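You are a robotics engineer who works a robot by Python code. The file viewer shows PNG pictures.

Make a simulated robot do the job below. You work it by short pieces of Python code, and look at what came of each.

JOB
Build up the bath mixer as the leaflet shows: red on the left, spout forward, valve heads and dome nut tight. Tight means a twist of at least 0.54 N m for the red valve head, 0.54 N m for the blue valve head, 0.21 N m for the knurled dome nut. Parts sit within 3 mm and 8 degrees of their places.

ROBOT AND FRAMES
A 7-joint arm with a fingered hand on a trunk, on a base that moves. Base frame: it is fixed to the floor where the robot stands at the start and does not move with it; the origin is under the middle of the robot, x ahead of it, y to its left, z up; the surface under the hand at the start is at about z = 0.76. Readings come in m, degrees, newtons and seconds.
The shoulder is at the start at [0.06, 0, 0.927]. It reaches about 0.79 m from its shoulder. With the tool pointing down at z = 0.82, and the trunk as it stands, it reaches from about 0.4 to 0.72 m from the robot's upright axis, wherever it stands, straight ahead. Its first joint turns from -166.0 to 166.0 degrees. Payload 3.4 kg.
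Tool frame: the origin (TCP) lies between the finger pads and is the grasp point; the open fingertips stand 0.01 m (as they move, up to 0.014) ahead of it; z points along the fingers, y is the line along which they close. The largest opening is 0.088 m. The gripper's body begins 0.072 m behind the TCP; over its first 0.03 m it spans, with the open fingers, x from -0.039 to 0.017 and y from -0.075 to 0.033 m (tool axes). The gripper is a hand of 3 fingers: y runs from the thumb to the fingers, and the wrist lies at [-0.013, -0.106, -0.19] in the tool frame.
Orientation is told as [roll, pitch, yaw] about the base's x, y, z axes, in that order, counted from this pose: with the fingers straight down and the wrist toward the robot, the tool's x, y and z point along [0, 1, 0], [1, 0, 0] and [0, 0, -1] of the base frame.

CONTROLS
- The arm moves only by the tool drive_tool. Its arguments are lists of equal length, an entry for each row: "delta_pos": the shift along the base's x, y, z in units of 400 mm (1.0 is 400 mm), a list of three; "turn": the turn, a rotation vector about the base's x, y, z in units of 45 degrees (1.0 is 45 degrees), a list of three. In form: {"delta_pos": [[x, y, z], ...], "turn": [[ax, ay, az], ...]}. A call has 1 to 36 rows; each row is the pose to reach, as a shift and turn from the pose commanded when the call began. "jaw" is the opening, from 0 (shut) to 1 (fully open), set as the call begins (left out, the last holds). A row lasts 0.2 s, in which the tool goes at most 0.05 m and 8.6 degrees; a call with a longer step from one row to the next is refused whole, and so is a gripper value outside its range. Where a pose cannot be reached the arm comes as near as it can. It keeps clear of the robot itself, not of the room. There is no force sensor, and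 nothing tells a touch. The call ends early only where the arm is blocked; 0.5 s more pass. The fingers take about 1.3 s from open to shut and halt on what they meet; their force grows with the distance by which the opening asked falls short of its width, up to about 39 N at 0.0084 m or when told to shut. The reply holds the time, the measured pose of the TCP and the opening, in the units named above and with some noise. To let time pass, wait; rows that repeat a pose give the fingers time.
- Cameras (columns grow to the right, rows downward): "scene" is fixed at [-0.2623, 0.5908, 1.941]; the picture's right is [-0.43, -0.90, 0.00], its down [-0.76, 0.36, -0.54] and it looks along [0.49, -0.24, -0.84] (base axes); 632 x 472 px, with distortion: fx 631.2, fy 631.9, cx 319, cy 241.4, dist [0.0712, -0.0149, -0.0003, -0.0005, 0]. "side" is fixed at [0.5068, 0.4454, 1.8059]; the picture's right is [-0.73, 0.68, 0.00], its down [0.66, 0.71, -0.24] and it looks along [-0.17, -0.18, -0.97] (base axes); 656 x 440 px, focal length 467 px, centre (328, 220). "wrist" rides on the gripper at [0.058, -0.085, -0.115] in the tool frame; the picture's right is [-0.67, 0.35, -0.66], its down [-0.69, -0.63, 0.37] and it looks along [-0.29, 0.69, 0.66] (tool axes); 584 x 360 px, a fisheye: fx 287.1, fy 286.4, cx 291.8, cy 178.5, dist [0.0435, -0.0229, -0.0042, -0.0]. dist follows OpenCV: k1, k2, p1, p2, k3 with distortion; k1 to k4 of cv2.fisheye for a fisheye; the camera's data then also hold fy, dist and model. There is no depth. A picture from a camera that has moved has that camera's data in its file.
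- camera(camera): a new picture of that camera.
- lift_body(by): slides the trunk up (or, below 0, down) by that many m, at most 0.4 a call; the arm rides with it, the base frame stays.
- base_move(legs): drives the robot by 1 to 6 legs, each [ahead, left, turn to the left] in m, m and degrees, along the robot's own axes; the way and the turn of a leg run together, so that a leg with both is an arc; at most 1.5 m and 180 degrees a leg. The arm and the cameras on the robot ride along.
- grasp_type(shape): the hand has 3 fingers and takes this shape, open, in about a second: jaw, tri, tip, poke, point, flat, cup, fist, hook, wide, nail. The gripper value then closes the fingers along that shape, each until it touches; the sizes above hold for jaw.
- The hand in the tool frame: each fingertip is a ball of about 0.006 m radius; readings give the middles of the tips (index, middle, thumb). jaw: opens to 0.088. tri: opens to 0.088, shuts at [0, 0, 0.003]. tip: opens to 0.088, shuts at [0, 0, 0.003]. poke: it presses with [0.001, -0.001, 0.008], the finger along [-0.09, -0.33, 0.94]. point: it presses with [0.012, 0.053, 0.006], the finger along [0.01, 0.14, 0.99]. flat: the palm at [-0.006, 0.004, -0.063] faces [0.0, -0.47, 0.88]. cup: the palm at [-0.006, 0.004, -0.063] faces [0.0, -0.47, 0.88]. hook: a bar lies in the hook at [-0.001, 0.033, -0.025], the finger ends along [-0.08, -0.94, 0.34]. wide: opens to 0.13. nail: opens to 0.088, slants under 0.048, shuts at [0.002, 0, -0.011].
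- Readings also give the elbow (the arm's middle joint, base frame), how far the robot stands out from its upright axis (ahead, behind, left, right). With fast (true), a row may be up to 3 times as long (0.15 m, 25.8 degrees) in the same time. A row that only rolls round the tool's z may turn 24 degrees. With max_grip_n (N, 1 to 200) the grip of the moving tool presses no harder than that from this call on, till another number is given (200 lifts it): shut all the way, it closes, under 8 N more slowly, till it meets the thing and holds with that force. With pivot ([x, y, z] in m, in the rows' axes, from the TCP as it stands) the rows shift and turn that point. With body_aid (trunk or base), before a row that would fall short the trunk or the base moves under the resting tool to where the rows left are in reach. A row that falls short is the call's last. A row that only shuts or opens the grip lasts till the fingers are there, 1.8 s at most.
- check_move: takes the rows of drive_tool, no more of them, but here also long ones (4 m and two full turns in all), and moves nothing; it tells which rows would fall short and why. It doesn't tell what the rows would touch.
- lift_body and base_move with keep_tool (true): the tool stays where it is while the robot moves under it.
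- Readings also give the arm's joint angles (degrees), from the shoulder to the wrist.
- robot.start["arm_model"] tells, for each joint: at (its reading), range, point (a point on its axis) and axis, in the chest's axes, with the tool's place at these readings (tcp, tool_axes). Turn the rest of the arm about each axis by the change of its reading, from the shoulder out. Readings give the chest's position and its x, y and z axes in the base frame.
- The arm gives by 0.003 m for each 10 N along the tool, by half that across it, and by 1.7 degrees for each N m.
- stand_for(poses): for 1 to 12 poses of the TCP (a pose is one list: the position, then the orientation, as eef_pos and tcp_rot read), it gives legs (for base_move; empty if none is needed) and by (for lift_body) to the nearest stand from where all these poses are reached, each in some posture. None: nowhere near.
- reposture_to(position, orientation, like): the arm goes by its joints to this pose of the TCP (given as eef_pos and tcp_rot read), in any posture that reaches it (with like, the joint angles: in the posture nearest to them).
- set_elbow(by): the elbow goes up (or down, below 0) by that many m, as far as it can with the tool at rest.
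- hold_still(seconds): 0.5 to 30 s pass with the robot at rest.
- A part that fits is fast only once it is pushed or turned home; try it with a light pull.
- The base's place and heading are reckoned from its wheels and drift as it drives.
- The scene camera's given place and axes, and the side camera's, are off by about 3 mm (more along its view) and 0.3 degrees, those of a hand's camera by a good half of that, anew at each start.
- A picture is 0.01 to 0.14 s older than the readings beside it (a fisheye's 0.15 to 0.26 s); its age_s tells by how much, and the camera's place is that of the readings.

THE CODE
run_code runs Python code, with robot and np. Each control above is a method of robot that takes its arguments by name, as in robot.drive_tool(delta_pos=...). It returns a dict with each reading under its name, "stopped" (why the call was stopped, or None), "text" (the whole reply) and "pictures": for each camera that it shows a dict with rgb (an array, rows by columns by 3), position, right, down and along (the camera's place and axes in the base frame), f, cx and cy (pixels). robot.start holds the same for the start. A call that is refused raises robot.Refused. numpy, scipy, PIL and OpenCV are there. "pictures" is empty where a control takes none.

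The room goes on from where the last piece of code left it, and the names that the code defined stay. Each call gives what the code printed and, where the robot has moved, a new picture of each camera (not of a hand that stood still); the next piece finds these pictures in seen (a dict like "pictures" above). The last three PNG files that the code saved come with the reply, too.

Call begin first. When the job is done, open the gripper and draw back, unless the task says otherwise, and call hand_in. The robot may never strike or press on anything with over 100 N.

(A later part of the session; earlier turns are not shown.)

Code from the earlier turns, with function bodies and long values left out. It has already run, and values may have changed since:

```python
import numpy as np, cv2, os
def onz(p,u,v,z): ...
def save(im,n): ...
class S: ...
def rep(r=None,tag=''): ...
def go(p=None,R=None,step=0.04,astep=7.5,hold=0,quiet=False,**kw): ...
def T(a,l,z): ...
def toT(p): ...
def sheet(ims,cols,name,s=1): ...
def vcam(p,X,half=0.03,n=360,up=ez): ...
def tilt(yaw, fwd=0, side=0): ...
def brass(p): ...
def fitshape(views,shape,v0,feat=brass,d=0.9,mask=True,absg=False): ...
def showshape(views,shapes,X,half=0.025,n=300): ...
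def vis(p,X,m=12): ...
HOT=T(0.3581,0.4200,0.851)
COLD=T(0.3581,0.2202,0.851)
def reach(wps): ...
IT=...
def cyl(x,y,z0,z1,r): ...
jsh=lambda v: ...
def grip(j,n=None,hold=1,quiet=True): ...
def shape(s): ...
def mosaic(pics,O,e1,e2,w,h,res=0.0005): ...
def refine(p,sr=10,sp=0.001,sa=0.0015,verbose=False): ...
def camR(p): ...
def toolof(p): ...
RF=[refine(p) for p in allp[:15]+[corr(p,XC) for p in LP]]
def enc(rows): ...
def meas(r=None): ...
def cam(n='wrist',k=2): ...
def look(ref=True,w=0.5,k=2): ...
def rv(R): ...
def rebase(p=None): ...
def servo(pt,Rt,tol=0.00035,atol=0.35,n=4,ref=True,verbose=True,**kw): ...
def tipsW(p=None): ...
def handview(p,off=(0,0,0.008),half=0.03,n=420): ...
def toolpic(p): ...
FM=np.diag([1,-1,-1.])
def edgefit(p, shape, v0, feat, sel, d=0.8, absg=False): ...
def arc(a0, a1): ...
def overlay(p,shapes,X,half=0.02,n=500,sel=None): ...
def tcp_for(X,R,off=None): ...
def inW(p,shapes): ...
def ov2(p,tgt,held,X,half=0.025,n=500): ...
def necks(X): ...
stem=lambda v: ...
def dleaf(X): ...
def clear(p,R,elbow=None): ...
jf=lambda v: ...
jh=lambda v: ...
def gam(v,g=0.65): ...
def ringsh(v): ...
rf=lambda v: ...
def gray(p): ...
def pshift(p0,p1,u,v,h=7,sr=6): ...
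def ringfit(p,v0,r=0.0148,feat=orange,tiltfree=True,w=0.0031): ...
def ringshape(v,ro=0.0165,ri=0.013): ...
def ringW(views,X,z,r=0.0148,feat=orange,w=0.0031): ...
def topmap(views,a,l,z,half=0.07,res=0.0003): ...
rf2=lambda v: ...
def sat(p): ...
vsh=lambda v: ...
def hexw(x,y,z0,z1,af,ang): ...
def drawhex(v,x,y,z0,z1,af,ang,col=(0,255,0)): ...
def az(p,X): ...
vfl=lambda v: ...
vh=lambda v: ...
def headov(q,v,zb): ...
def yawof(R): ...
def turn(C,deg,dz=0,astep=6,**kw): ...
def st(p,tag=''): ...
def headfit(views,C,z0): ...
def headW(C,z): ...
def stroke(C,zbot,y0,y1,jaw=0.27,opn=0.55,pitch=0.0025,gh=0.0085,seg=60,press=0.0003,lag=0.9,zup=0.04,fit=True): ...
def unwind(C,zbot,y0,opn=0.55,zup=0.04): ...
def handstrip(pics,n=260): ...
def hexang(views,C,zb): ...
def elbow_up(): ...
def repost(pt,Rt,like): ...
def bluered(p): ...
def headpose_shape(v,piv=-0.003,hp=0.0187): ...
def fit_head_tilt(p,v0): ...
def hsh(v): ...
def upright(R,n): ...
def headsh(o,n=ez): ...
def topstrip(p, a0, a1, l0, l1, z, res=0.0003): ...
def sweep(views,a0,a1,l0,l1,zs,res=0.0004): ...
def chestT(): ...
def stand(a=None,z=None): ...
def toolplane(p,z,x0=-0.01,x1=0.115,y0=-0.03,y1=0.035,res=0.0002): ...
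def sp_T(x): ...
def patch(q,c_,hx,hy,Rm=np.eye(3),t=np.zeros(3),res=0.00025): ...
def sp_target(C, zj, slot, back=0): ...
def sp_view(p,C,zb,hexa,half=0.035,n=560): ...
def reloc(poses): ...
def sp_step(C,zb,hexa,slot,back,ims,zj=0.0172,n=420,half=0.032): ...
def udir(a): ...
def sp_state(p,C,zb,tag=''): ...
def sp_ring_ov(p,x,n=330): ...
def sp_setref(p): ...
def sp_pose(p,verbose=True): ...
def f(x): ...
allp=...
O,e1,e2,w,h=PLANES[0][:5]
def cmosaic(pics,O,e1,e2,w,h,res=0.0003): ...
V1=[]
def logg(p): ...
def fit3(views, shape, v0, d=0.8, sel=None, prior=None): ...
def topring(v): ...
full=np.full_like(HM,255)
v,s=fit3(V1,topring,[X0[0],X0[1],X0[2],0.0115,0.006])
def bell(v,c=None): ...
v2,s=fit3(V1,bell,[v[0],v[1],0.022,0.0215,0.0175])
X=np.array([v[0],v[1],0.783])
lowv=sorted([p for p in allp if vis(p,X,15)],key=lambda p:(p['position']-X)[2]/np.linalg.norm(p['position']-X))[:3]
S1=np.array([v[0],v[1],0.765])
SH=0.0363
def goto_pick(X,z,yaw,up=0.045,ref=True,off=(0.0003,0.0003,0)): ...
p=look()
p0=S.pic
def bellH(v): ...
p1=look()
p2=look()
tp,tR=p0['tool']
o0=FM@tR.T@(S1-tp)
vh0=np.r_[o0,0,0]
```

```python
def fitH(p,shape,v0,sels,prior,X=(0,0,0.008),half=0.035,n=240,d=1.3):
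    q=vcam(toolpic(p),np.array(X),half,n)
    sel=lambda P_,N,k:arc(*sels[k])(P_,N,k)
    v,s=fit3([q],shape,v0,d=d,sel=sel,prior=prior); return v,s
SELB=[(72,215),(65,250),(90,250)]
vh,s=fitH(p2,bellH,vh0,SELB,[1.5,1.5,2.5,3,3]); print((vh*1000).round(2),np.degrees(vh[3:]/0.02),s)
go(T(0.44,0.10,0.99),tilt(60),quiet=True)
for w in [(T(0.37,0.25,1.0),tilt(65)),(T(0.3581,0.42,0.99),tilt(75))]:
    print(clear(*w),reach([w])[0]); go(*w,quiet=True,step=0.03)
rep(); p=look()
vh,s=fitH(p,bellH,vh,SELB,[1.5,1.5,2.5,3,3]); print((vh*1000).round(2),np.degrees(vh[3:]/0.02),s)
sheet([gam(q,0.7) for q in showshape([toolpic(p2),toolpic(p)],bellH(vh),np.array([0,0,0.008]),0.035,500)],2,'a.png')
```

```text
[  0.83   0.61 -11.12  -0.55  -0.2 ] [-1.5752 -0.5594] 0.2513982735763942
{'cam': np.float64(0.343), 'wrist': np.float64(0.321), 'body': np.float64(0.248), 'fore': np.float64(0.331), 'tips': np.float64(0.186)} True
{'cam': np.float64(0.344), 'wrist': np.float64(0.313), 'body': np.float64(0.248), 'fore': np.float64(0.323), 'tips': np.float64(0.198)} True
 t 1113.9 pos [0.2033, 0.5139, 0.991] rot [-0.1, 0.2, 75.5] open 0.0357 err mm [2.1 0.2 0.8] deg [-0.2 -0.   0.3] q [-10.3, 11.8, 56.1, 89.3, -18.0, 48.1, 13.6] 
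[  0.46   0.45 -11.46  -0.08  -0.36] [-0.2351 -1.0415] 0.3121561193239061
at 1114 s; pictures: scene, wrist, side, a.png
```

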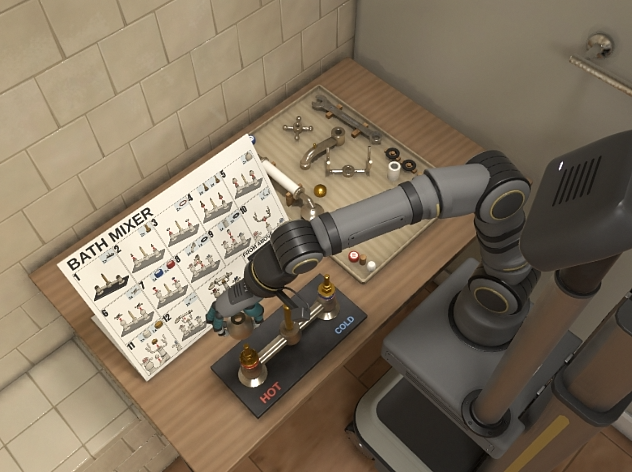

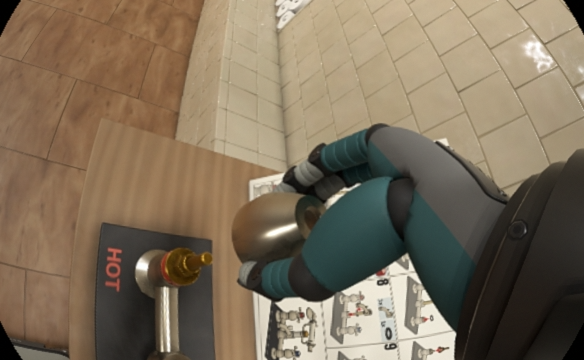

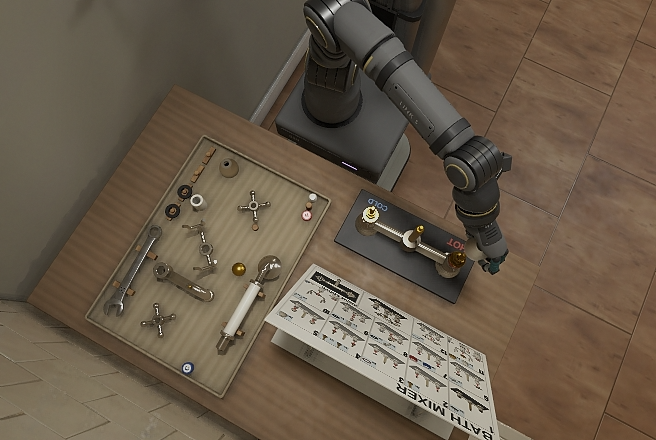

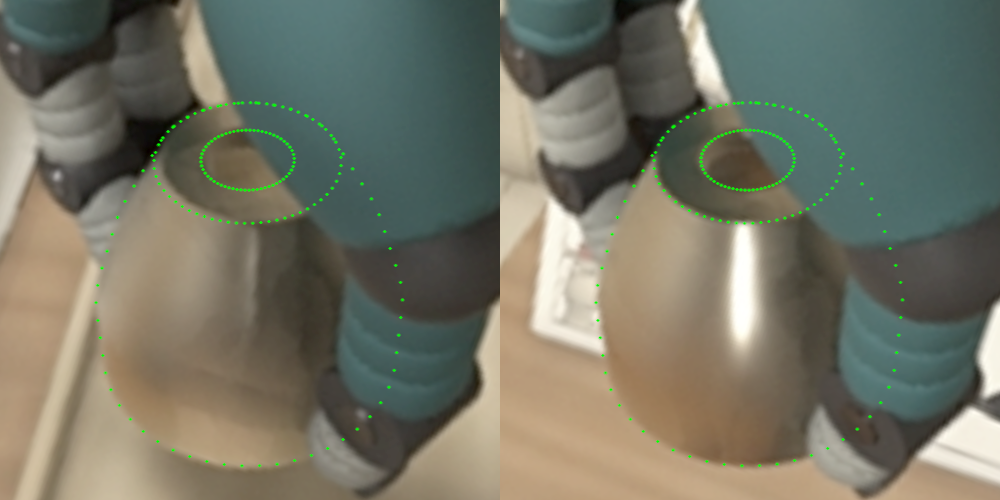

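```python
S.off=np.array([0.0,0.0002,-0.0113]); Rt=tilt(60)
def at(C,z): return np.array([C[0],C[1],z])
p=servo(tcp_for(at(HOT,0.915),Rt),Rt,step=0.02)
spin=lambda C:[cyl(C[0],C[1],0.878,0.9055,0.0047),cyl(C[0],C[1],0.8455,0.8555,0.0163)]
sheet([gam(ov2(p,spin(HOT),bellH(vh),at(HOT,0.895),0.055,700),0.75)],1,'a.png')
```

```text
servo [-1.48  0.16  0.72] [ 0.2  -0.04 -0.12] 41
 servo [ 0.78 -0.25 -0.49] [ 0.21 -0.02 -0.14] 42
 servo [-0.31 -0.31  0.44] [-0.22  0.26  0.36] 41
 servo [ 0.07 -0.09  0.04] [ 0.07 -0.36 -0.13] 40
at 1120 s; pictures: scene, wrist, side, a.png
```

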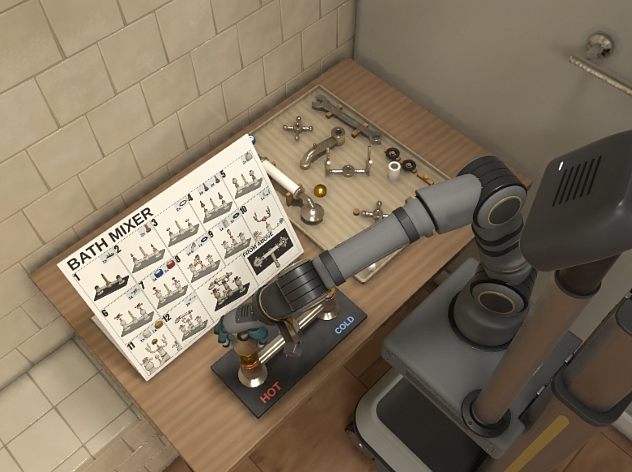

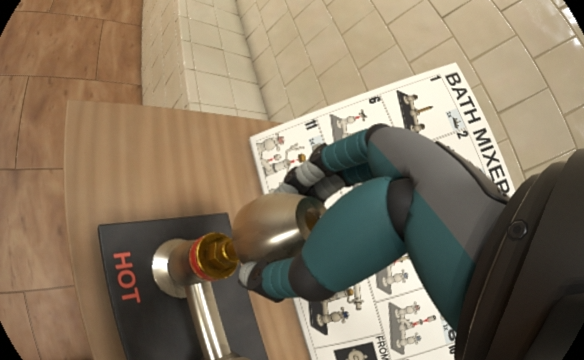

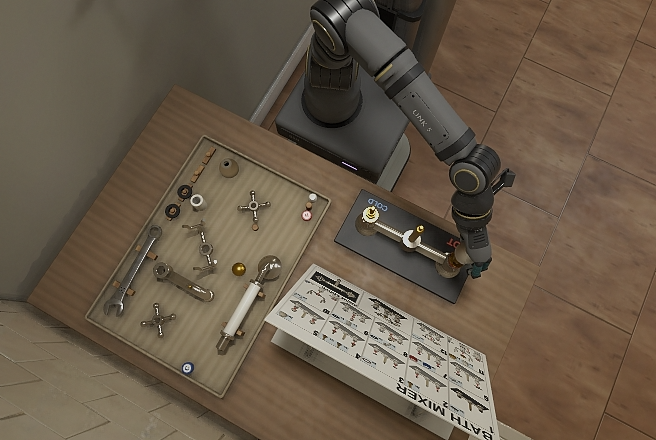

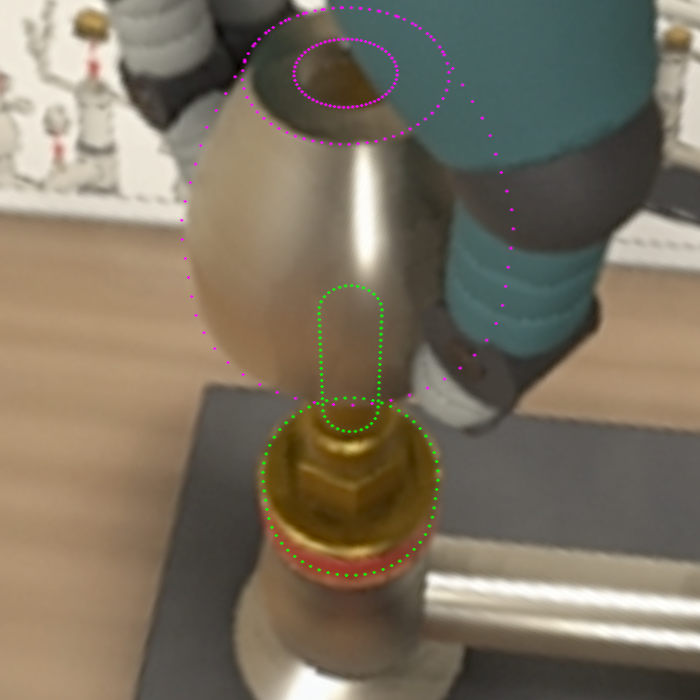

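```python
def bottom(p): tp,tR=p['tool']; return tp+tR@FM@S.off
def down(C,zs,thr=0.0013,fix=True,step=0.006,ref=True):
    # lower the held part's bottom to each z; stop when the tool stays high (contact)
    out=[]
    for z in zs:
        g=tcp_for(at(C,z),S.R)
        go(g if fix else at(S.p,g[2]),step=step,quiet=True); p=look(ref); out.append(p); e=p['tool'][0]-S.p; b_=bottom(p)
        print('z %.1f'%(z*1000),'e',(e*1000).round(2),'rot',rv(p['tool'][1]@S.R.T).round(2),'bottom',((b_-at(C,0))*1000).round(1),'open',S.last['opening'],'lm',p.get('nlm'))
        if e[2]>thr: print('contact'); break
        if fix and e[2]<0.0007: S.p=S.p+np.array([e[0],e[1],0])*0.7
    return out
rebase(p)
ps=down(HOT,[0.895,0.882,0.876,0.872,0.868,0.864])
sheet([gam(ov2(q,spin(HOT),[],at(HOT,0.895),0.04,400),0.75) for q in ps],3,'a.png')
```

```text
z 895.0 e [-0.91 -0.2   0.28] rot [0.   0.   0.01] bottom [ -0.9  -0.2 895.3] open 0.0365 lm 43
z 882.0 e [-0.91 -0.57  1.43] rot [ 0.02 -0.02  0.  ] bottom [ -0.9  -0.6 883.4] open 0.0365 lm 45
contact
at 1124 s; pictures: scene, wrist, side, a.png
```

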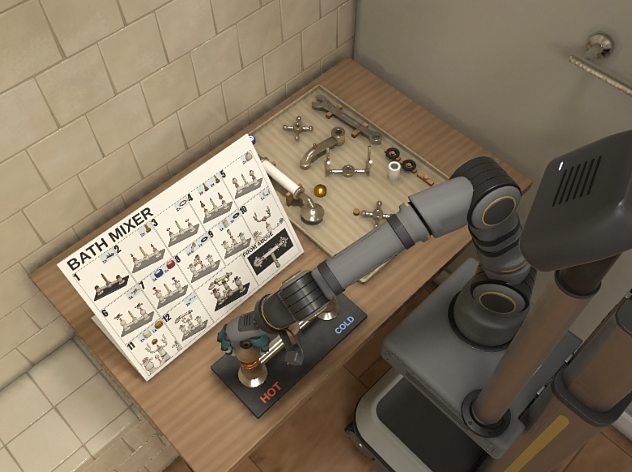

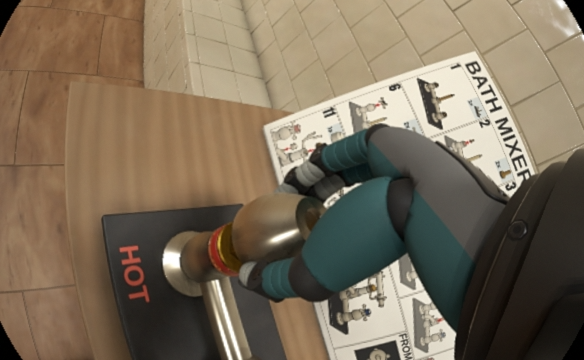

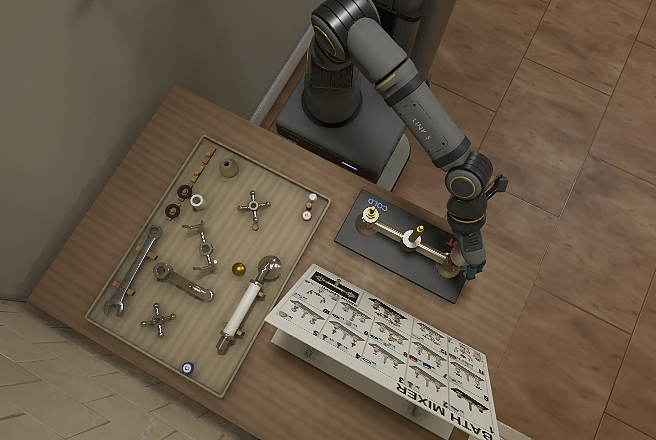

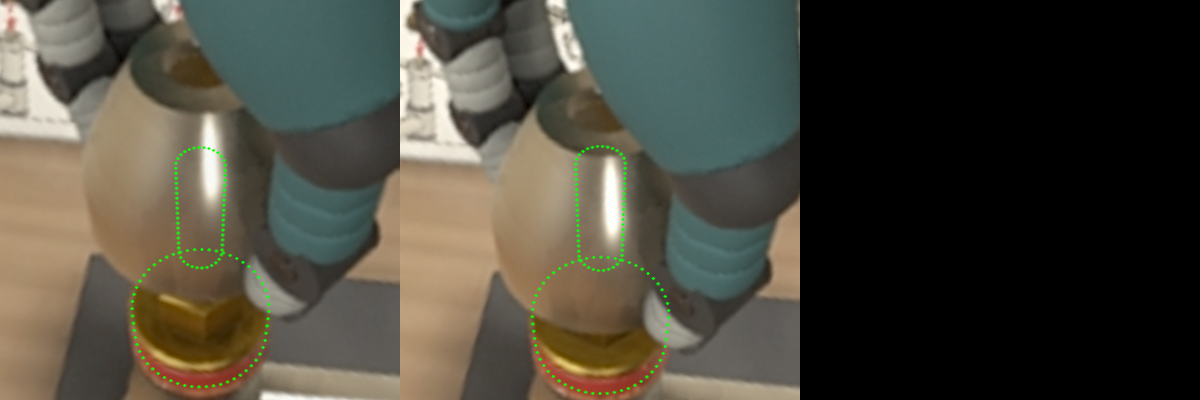

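```python
rebase(ps[-1])
ps=down(HOT,[0.879,0.875,0.872,0.869,0.865],thr=0.0016)
sheet([gam(ov2(q,spin(HOT),[],at(HOT,0.895),0.035,400),0.75) for q in ps],3,'a.png')
```

```text
z 879.0 e [ 0.45  0.32 -0.34] rot [-0.01  0.04  0.04] bottom [  0.4   0.3 878.7] open 0.036 lm 46
z 875.0 e [ 0.14 -0.35 -0.42] rot [-0.01  0.   -0.  ] bottom [  0.1  -0.4 874.6] open 0.0357 lm 48
z 872.0 e [ 0.29 -0.   -0.24] rot [-0.02  0.04 -0.01] bottom [  0.3  -0.  871.8] open 0.0355 lm 48
z 869.0 e [ 0.44  0.44 -0.31] rot [-0.02  0.03  0.01] bottom [  0.4   0.4 868.7] open 0.0355 lm 49
z 865.0 e [ 0.14 -0.16 -0.62] rot [-0.02  0.04  0.02] bottom [  0.1  -0.2 864.4] open 0.0355 lm 49
at 1130 s; pictures: scene, wrist, side, a.png
```

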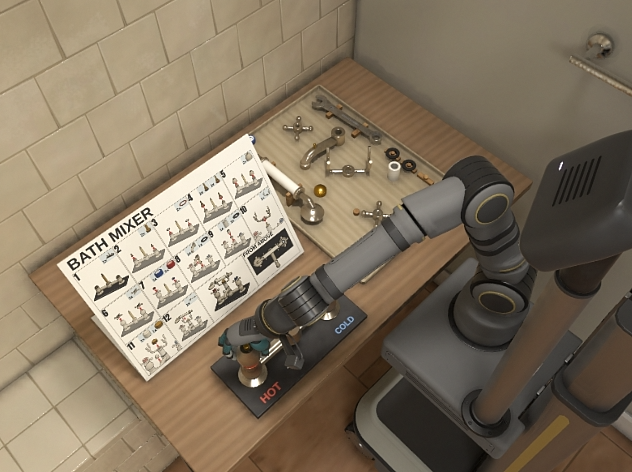

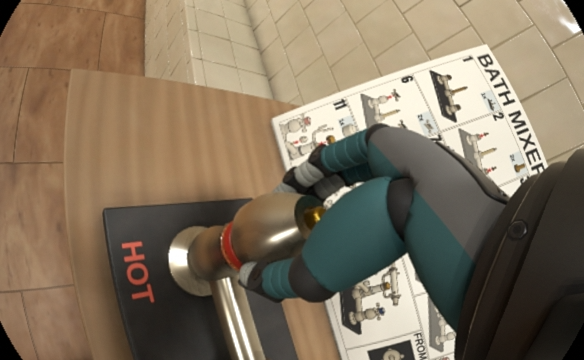

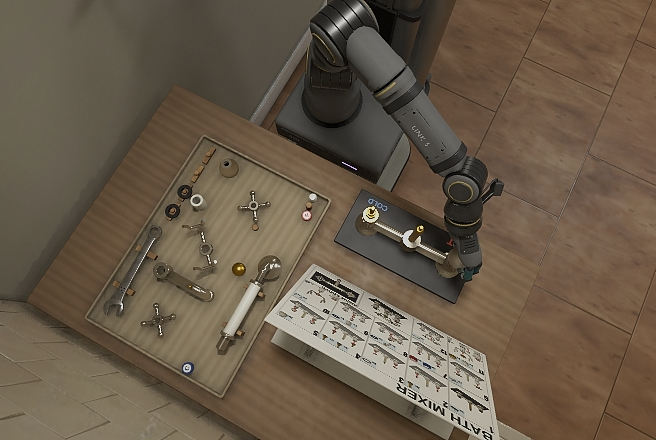

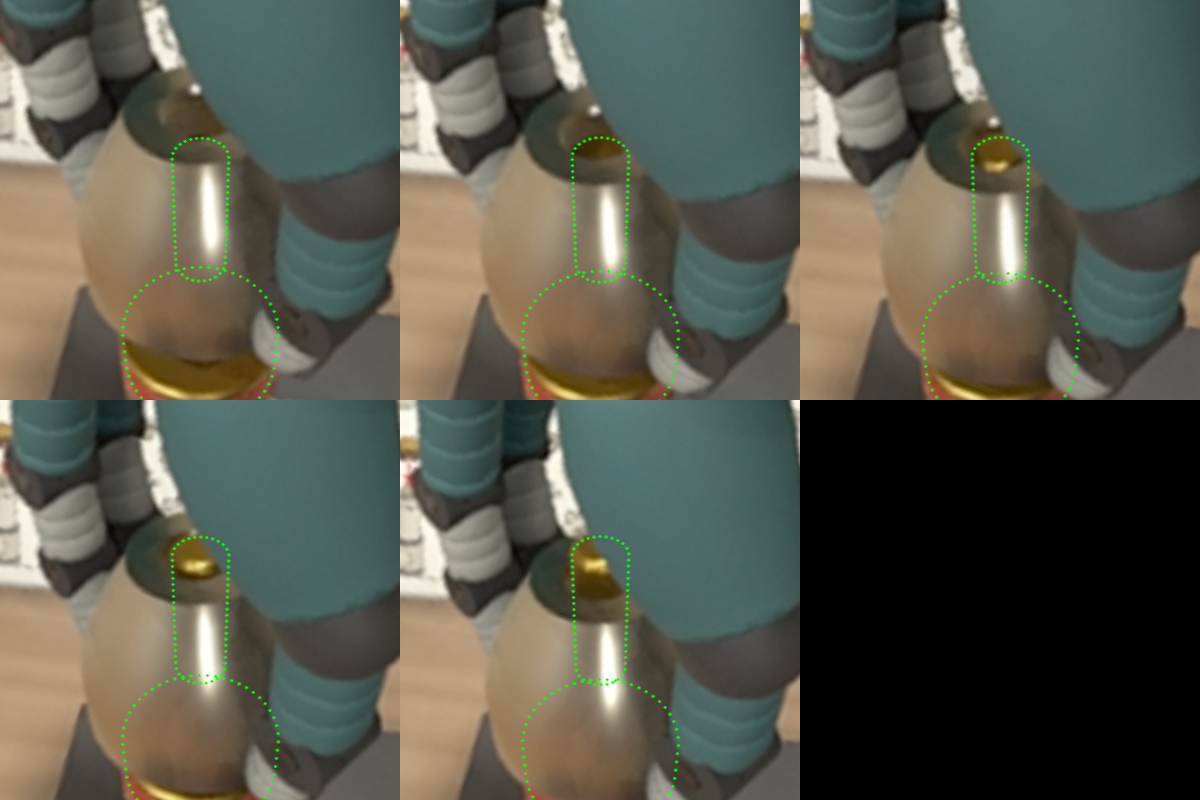

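```python
ps=down(HOT,[0.858,0.853,0.849,0.846,0.843,0.840,0.837],thr=0.0016)
for q in ps[-2:]:
    v_,s=fitH(q,bellH,vh,SELB,[1.5,1.5,2.5,3,3]); print((v_*1000).round(2))
sheet([gam(ov2(q,spin(HOT),bellH(vh),at(HOT,0.87),0.045,400),0.75) for q in ps],4,'a.png')
```

```text
z 858.0 e [ 0.55  0.56 -1.44] rot [-0.02  0.05  0.01] bottom [  0.5   0.6 856.6] open 0.0353 lm 53
z 853.0 e [ 0.17  0.03 -0.68] rot [-0.03  0.04 -0.01] bottom [  0.2   0.  852.3] open 0.0362 lm 52
z 849.0 e [-0.45  0.72 -0.69] rot [-0.03  0.02  0.02] bottom [ -0.5   0.7 848.3] open 0.0362 lm 54
z 846.0 e [ 0.11 -0.2  -0.79] rot [-0.03  0.06  0.  ] bottom [  0.1  -0.2 845.2] open 0.0362 lm 53
z 843.0 e [-0.1   0.34  0.44] rot [ 0.01 -0.03 -0.02] bottom [ -0.1   0.3 843.4] open 0.0365 lm 53
z 840.0 e [-0.24  0.17  2.68] rot [ 0.12 -0.11  0.01] bottom [ -0.2   0.2 842.7] open 0.0367 lm 53
contact
[  0.23   0.5  -10.89  -0.49  -0.21]
[ -0.15   0.15 -11.01  -0.44  -0.39]
at 1137 s; pictures: scene, wrist, side, a.png
```

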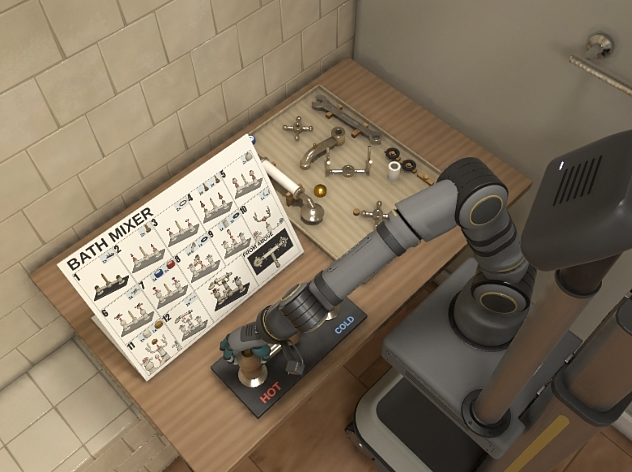

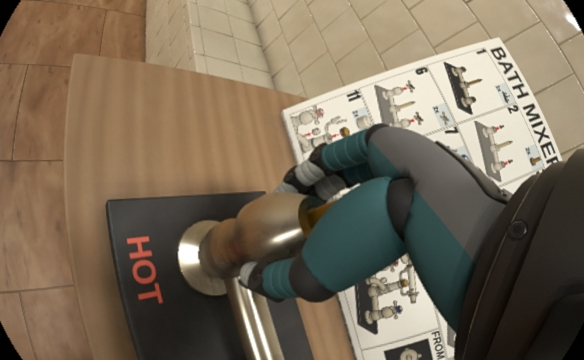

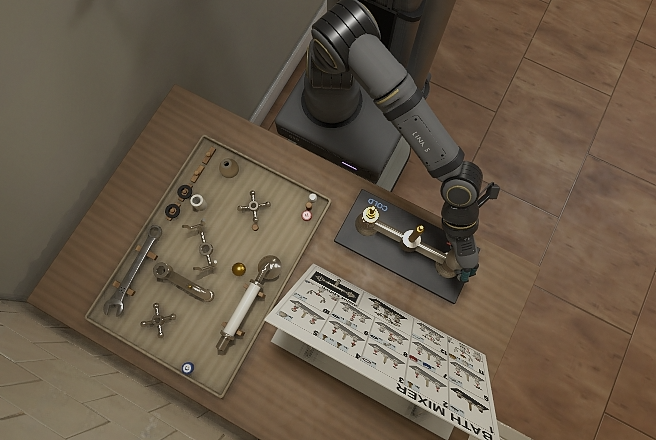

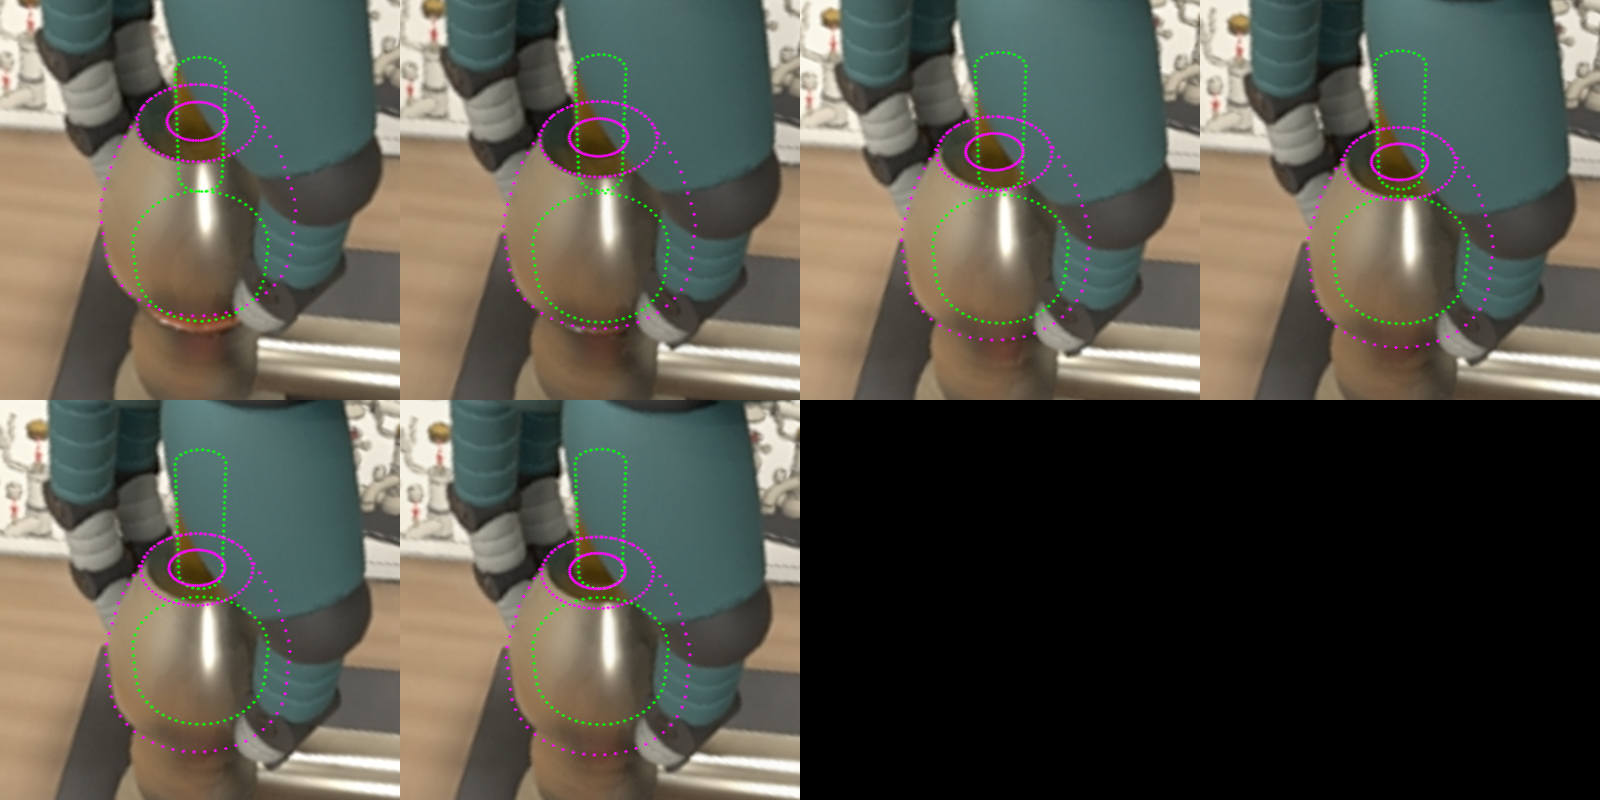

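```python
for z in (0.844,0.8465,0.848):
    go(at(S.p,tcp_for(at(HOT,z),S.R)[2]),quiet=True); p=look(); st(p,'z %.1f'%(z*1000))
    v_,s=fitH(p,bellH,vh,SELB,[1.5,1.5,2.5,3,3]); print('   in hand',(v_*1000).round(2))
```

```text
z 844.0 yaw 60.1 e [-0.24 -0.08 -0.49] rot [-0.03  0.04  0.  ] bottom z 843.5 open 0.0365 lm 53
   in hand [ -0.     0.2  -11.08  -0.28  -0.17]
z 846.5 yaw 60.1 e [-0.43 -0.1  -0.78] rot [-0.03  0.04  0.01] bottom z 845.7 open 0.0366 lm 53
   in hand [  0.31   0.52 -11.03  -0.38  -0.22]
z 848.0 yaw 60.1 e [-0.4  -0.25 -1.55] rot [-0.04  0.01  0.03] bottom z 846.5 open 0.0365 lm 53
   in hand [  0.3    0.4  -10.83  -0.32  -0.01]
at 1140 s; pictures: scene, wrist, side
```

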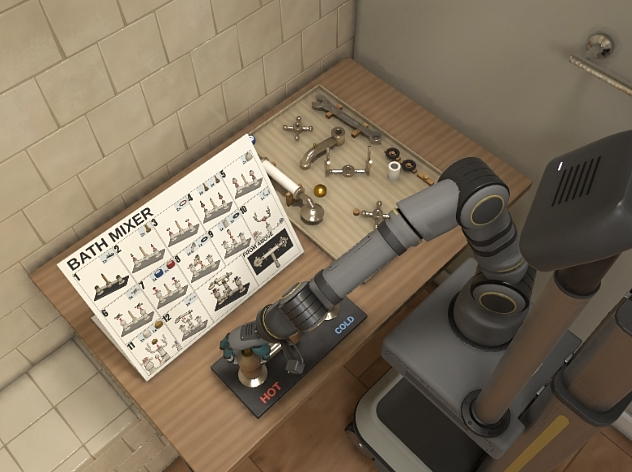

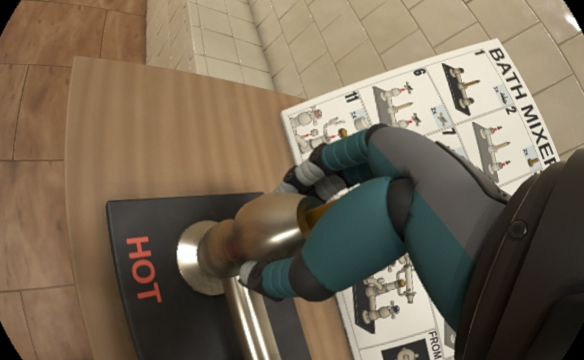

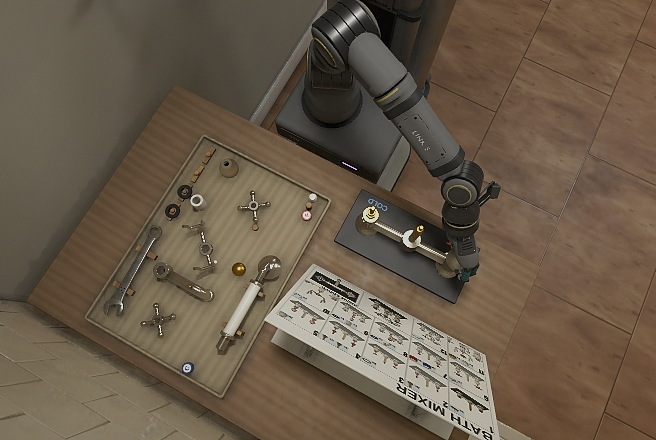

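```python
for z in (0.842,0.839,0.837):
    go(at(S.p,tcp_for(at(HOT,z),S.R)[2]),quiet=True,step=0.004); p=look(); st(p,'z %.1f'%(z*1000))
    v_,s=fitH(p,bellH,vh,SELB,[1.5,1.5,2.5,3,3]); print('   in hand',(v_*1000).round(2))
go(at(S.p,tcp_for(at(HOT,0.8435),S.R)[2]),quiet=True); grip(0.65,hold=2)
go(S.p+[0,0,0.075],step=0.015,quiet=True); vs=[look()]
go(R=tilt(100),quiet=True); vs.append(look())
go(R=tilt(25),quiet=True); vs.append(look())
for q in vs: q['mask']=full
def shW(v): return [[((v[0],v[1],v[2]),0.012)]]
vt,s=fit3(vs,shW,[HOT[0],HOT[1],0.880]); print((vt-at(HOT,0))*1000,s)
sheet([gam(q,0.75) for q in showshape(vs,shW(vt),at(HOT,0.875),0.04,500)],3,'a.png')
```

```text
z 842.0 yaw 60.1 e [ 0.19 -0.35  1.19] rot [ 0.04  0.01 -0.07] bottom z 843.2 open 0.0369 lm 53
   in hand [  0.35   0.15 -10.95  -0.36  -0.19]
z 839.0 yaw 60.1 e [-0.01 -0.13  3.43] rot [ 0.14 -0.09 -0.07] bottom z 842.4 open 0.0368 lm 53
   in hand [  0.05   0.12 -10.7   -0.36  -0.46]
z 837.0 yaw 60.1 e [ 0.11 -0.1   4.94] rot [ 0.22 -0.12 -0.04] bottom z 841.9 open 0.0374 lm 54
   in hand [  0.15   0.15 -10.64  -0.47  -0.64]
[ -0.4404  -0.4768 881.1495] 0.51263374
at 1152 s; pictures: scene, wrist, side, a.png
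```

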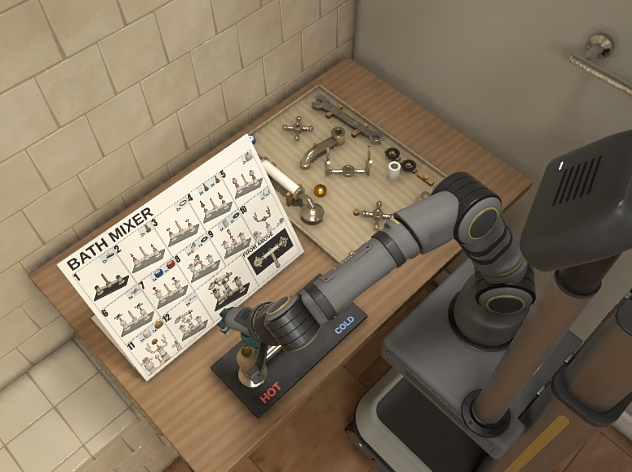

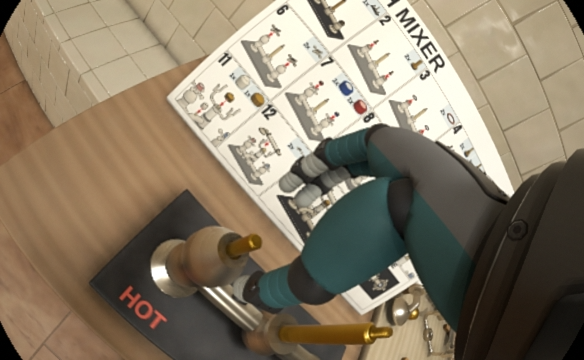

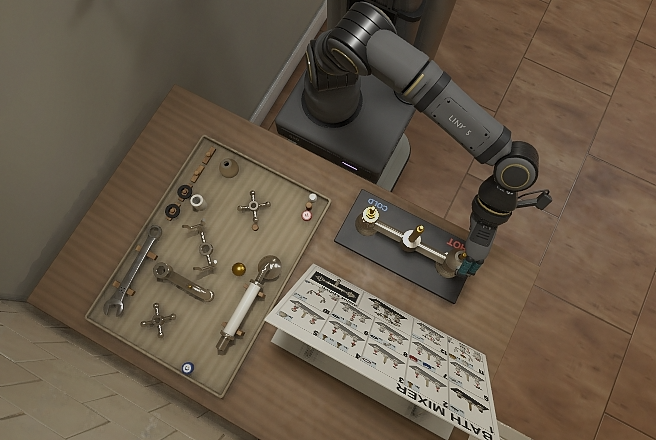

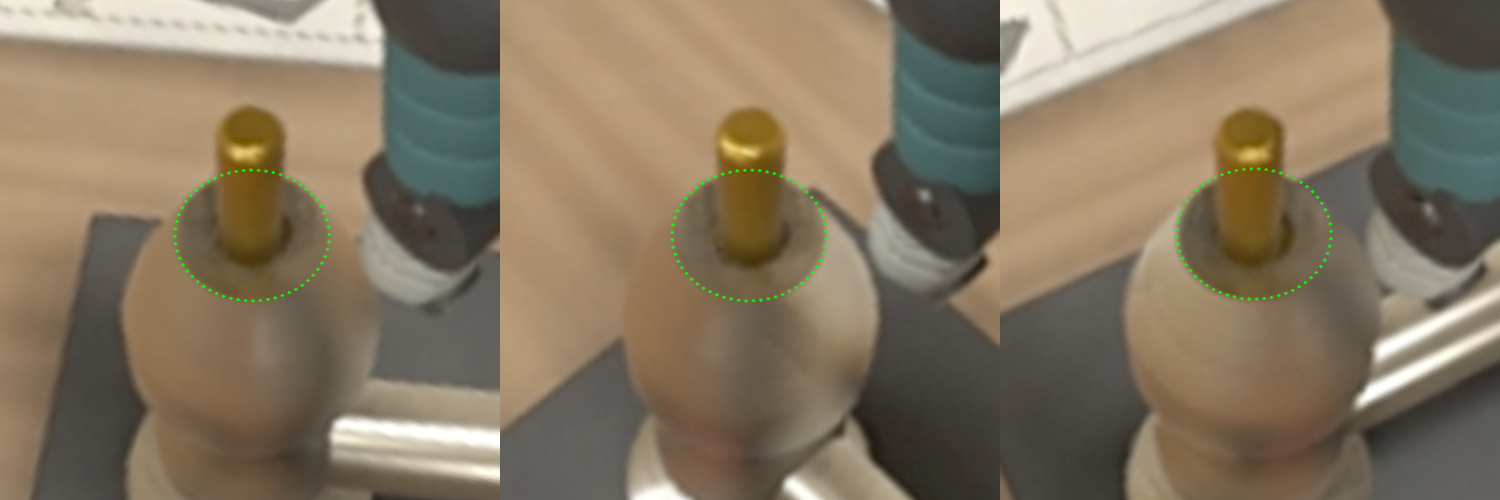

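```python
def spW(v): return [cyl(v[0],v[1],0.886,v[2],v[3])]
vsp,s=fitshape(vs,spW,[HOT[0],HOT[1],0.904,0.005],brass,mask=False); print('spindle',((vsp[:3]-at(HOT,0))*1000).round(2),vsp[3],s); SPH=vsp
go(S.p+[0,0,0.06],tilt(50),quiet=True)
go(T(0.42,0.15,1.0),tilt(60),quiet=True)
V2=[]
for w in [(T(0.42,-0.10,0.93),tilt(75)),(T(0.393,-0.13,0.85),tilt(110)),(T(0.393,-0.13,0.845),tilt(70))]:
    print(reach([w])[0])
    go(*w,quiet=True); V2.append(look()); print(V2[-1]['nlm'],S.last['joint angles'],S.last['elbow']); V2[-1]['mask']=full
def top2(v): return [[((v[0],v[1],0.8013),0.012)],[((v[0],v[1],0.8013),0.006)]]
sheet([gam(q,0.75) for q in showshape(V2,top2(IT['s2']),IT['s2'],0.04,480)],3,'a.png')
```

```text
spindle [  0.11   0.09 905.51] 0.004416143588945313 0.19219263
True
46 [-16.5, -6.8, -51.5, 113.6, 33.1, 74.1, -101.6] [0.1193, 0.0122, 1.1894]
True
0 [-6.0, 19.7, -51.6, 108.9, 38.4, 91.3, -150.0] [0.2218, 0.0581, 1.168]
True
2 [-11.1, 1.9, -57.1, 124.6, 42.4, 66.8, -119.1] [0.1513, 0.029, 1.1899]
at 1162 s; pictures: scene, wrist, side, a.png
```

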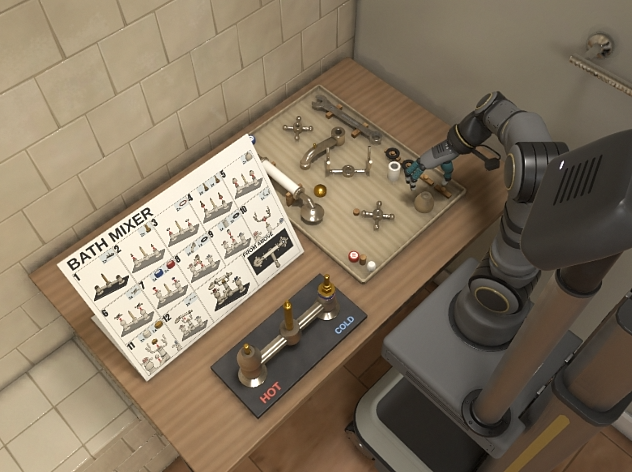

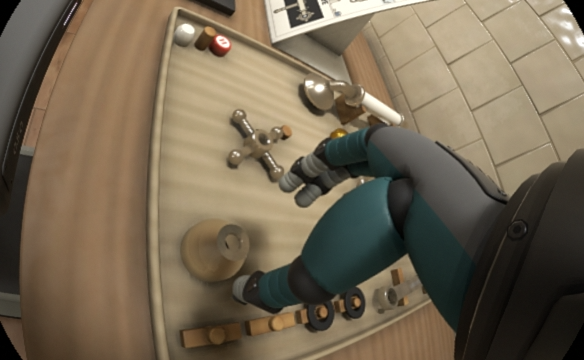

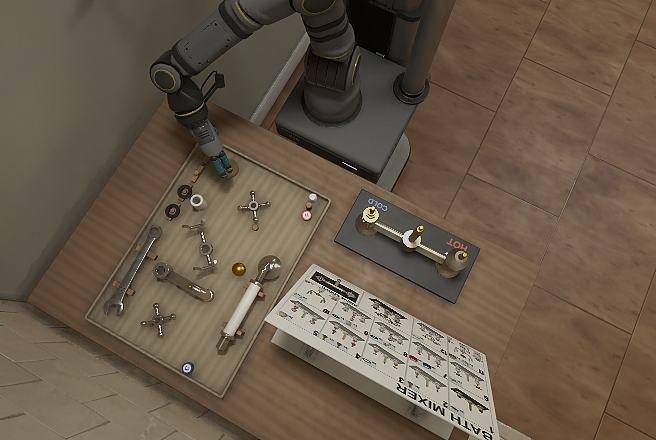

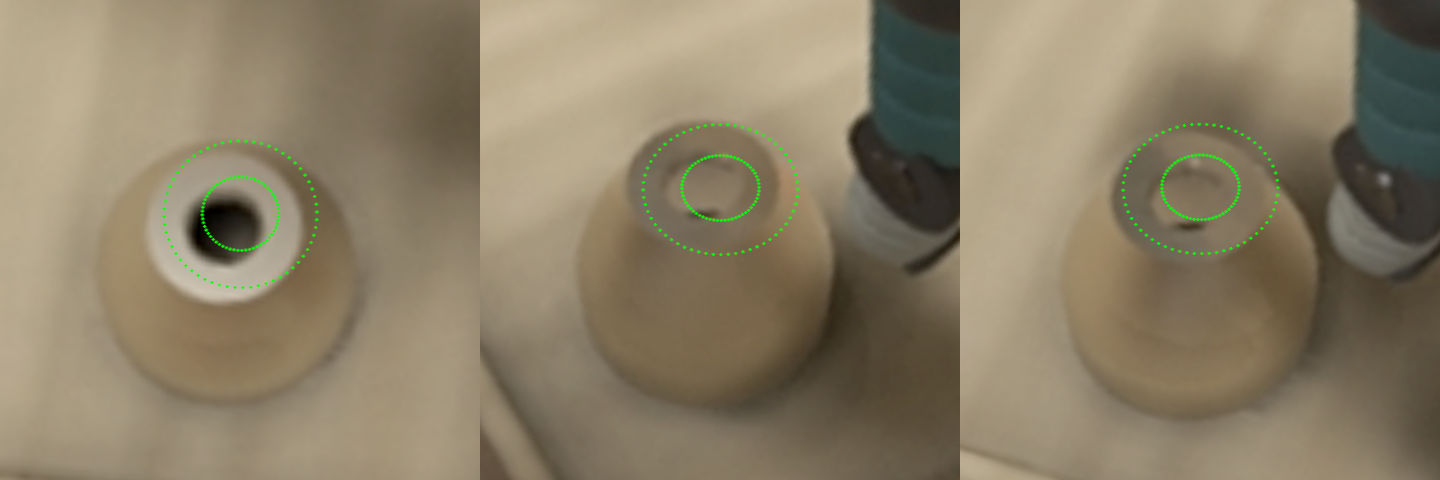

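```python
def bellW(v): return bellH([v[0],v[1],0.765,0,0])[:2]
vv=vcam(V2[0],IT['s2'],0.04,480); X0=onz(vv,225,228,0.8013); print(toT(X0))
for q in V2:
    v,s=fit3([q],bellW,X0[:2]); print(toT(at(v,0))*1000,s)
S2=at(v,0.765)
p=goto_pick(S2,0.7758,70,up=0.06,ref=False)
grip(0.38,14,hold=2); p0=look(False); print(S.last['opening'],S.last['fingertips'],((p0['tool'][0]-S.p)*1000).round(2))
go(S.p+[0,0,0.02],step=0.006,quiet=True)
go(S.p+[0,0,0.06],step=0.02,quiet=True); p2=look(False); print(S.last['opening'])
vh,s=fitH(p2,bellH,[0.0003,0.0003,-0.0112,0,0],SELB,[1.5,1.5,2.5,3,3]); print((vh*1000).round(2),np.degrees(vh[3:]/0.02),s)
sheet([gam(q,0.7) for q in showshape([toolpic(p) for p in (p0,p2)],bellH(vh),np.array([0,0,0.008]),0.035,500)],2,'a.png')
```

```text
[ 0.3903 -0.1279  0.8013]
[ 390.4517 -127.6374    0.    ] 0.52941674
[ 391.103  -127.8859    0.    ] 0.4855336
[ 390.8848 -128.6808    0.    ] 0.46384287
 servo [-1.98  1.45  0.62] [ 0.05  0.15 -0.05] None
 servo [ 0.73 -1.    0.4 ] [0.02 0.14 0.03] None
at pick [-0.54 -0.05  1.5 ] [-7.4, 16.8, -55.7, 129.3, 57.9, 65.2, -136.8]
0.0377 [[0.0081, 0.0246, 0.0028], [-0.0073, 0.0251, 0.0025], [0.0004, -0.0257, 0.0028]] [ 0.01  0.36 -0.8 ]
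0.0377
[  0.57  -0.17 -10.3   -0.18  -0.43] [-0.504  -1.2382] 0.2584528107200309
at 1172 s; pictures: scene, wrist, side, a.png
```

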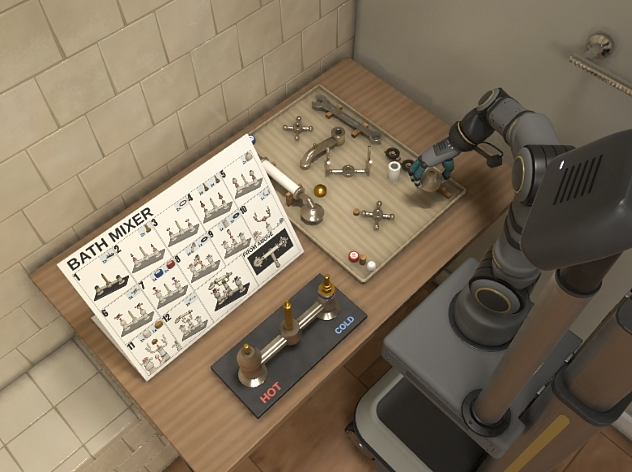

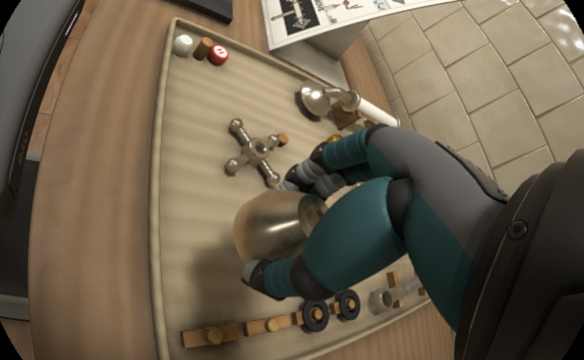

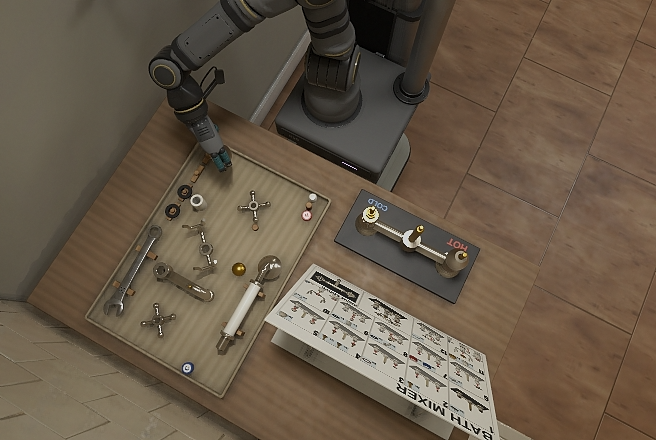

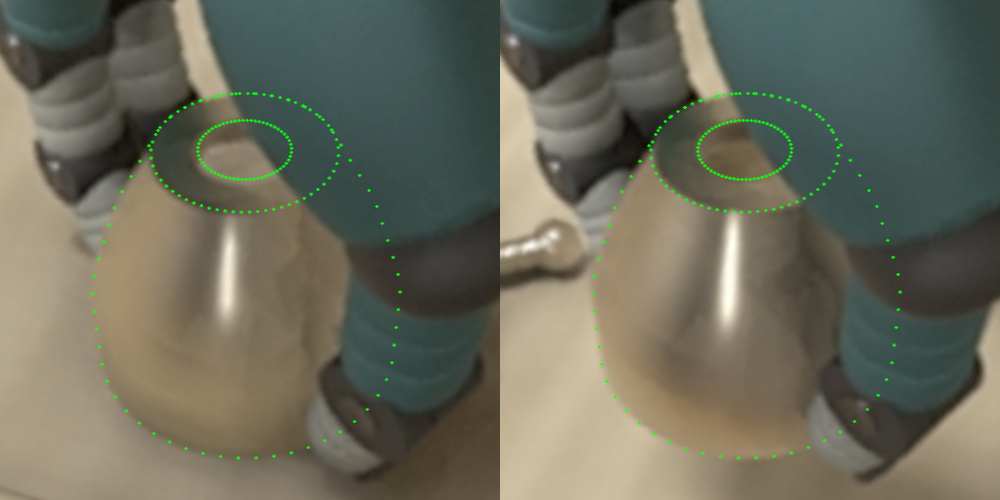

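```python
go(T(0.42,-0.10,0.97),tilt(75),quiet=True)
go(T(0.40,0.12,0.99),tilt(75),quiet=True,step=0.03)
Rt=tilt(75); S.off=np.array([0.0001,-0.0006,-0.0103])
go(tcp_for(at(COLD,0.96),Rt),Rt,quiet=True,step=0.03); p=look(); rep()
vh,s=fitH(p,bellH,vh,SELB,[1.5,1.5,2.5,3,3]); print((vh*1000).round(2),np.degrees(vh[3:]/0.02),s)
vsp,s=fitshape([p],lambda v:[cyl(v[0],v[1],0.882,0.9055,0.0044)],COLD[:2],brass,mask=False); print('spindle',((vsp-COLD[:2])*1000).round(2),s)
p=servo(tcp_for(at(COLD,0.915),Rt),Rt,step=0.02,n=2); rebase(p); pa=p
ps=down(COLD,[0.895,0.884,0.879],thr=0.003); rebase(ps[-1])
ps=down(COLD,[0.875,0.872,0.869,0.865],thr=0.0016)
sheet([gam(ov2(pa,spin(COLD),bellH(vh),at(COLD,0.895),0.055,400),0.75)]+[gam(ov2(q,spin(COLD),[],at(COLD,0.895),0.035,400),0.75) for q in ps],3,'a.png')
```

```text
t 1178.1 pos [0.2661, 0.3238, 0.9708] rot [0.3, -0.3, 75.2] open 0.0366 err mm [ 0.1 -0.3  0.3] deg [ 0.4  0.2 -0. ] q [-26.1, -26.2, 4.9, 125.5, 23.5, 48.6, -35.8] 
[  0.42  -0.35 -10.23  -0.08  -0.32] [-0.2367 -0.9029] 0.3502989603697366
spindle [0.17 0.03] 0.18566737
 servo [1.12 0.2  0.69] [-0.26 -0.26  0.02] 105
 servo [ 0.57 -0.58  0.09] [-0.03  0.27  0.02] 103
z 895.0 e [0.76 0.12 0.26] rot [-0.01  0.03  0.01] bottom [  0.8   0.1 895.3] open 0.0366 lm 112
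z 884.0 e [ 0.45 -0.54  0.81] rot [ 0.    0.02 -0.  ] bottom [  0.5  -0.5 884.8] open 0.0366 lm 116
z 879.0 e [-0.28 -0.34  0.64] rot [-0.02  0.02  0.02] bottom [ -0.3  -0.3 879.6] open 0.0366 lm 116
z 875.0 e [ 0.56  0.34 -0.69] rot [ 0.02  0.01 -0.02] bottom [  0.6   0.3 874.3] open 0.0366 lm 117
z 872.0 e [ 0.29 -0.52 -0.15] rot [ 0.02  0.01 -0.01] bottom [  0.3  -0.5 871.9] open 0.0368 lm 117
z 869.0 e [0.12 0.13 0.1 ] rot [ 0.01  0.03 -0.03] bottom [  0.1   0.1 869.1] open 0.0368 lm 117
z 865.0 e [ 0.31  0.24 -0.1 ] rot [ 0.02  0.01 -0.01] bottom [  0.3   0.2 864.9] open 0.0368 lm 120
at 1190 s; pictures: scene, wrist, side, a.png
```

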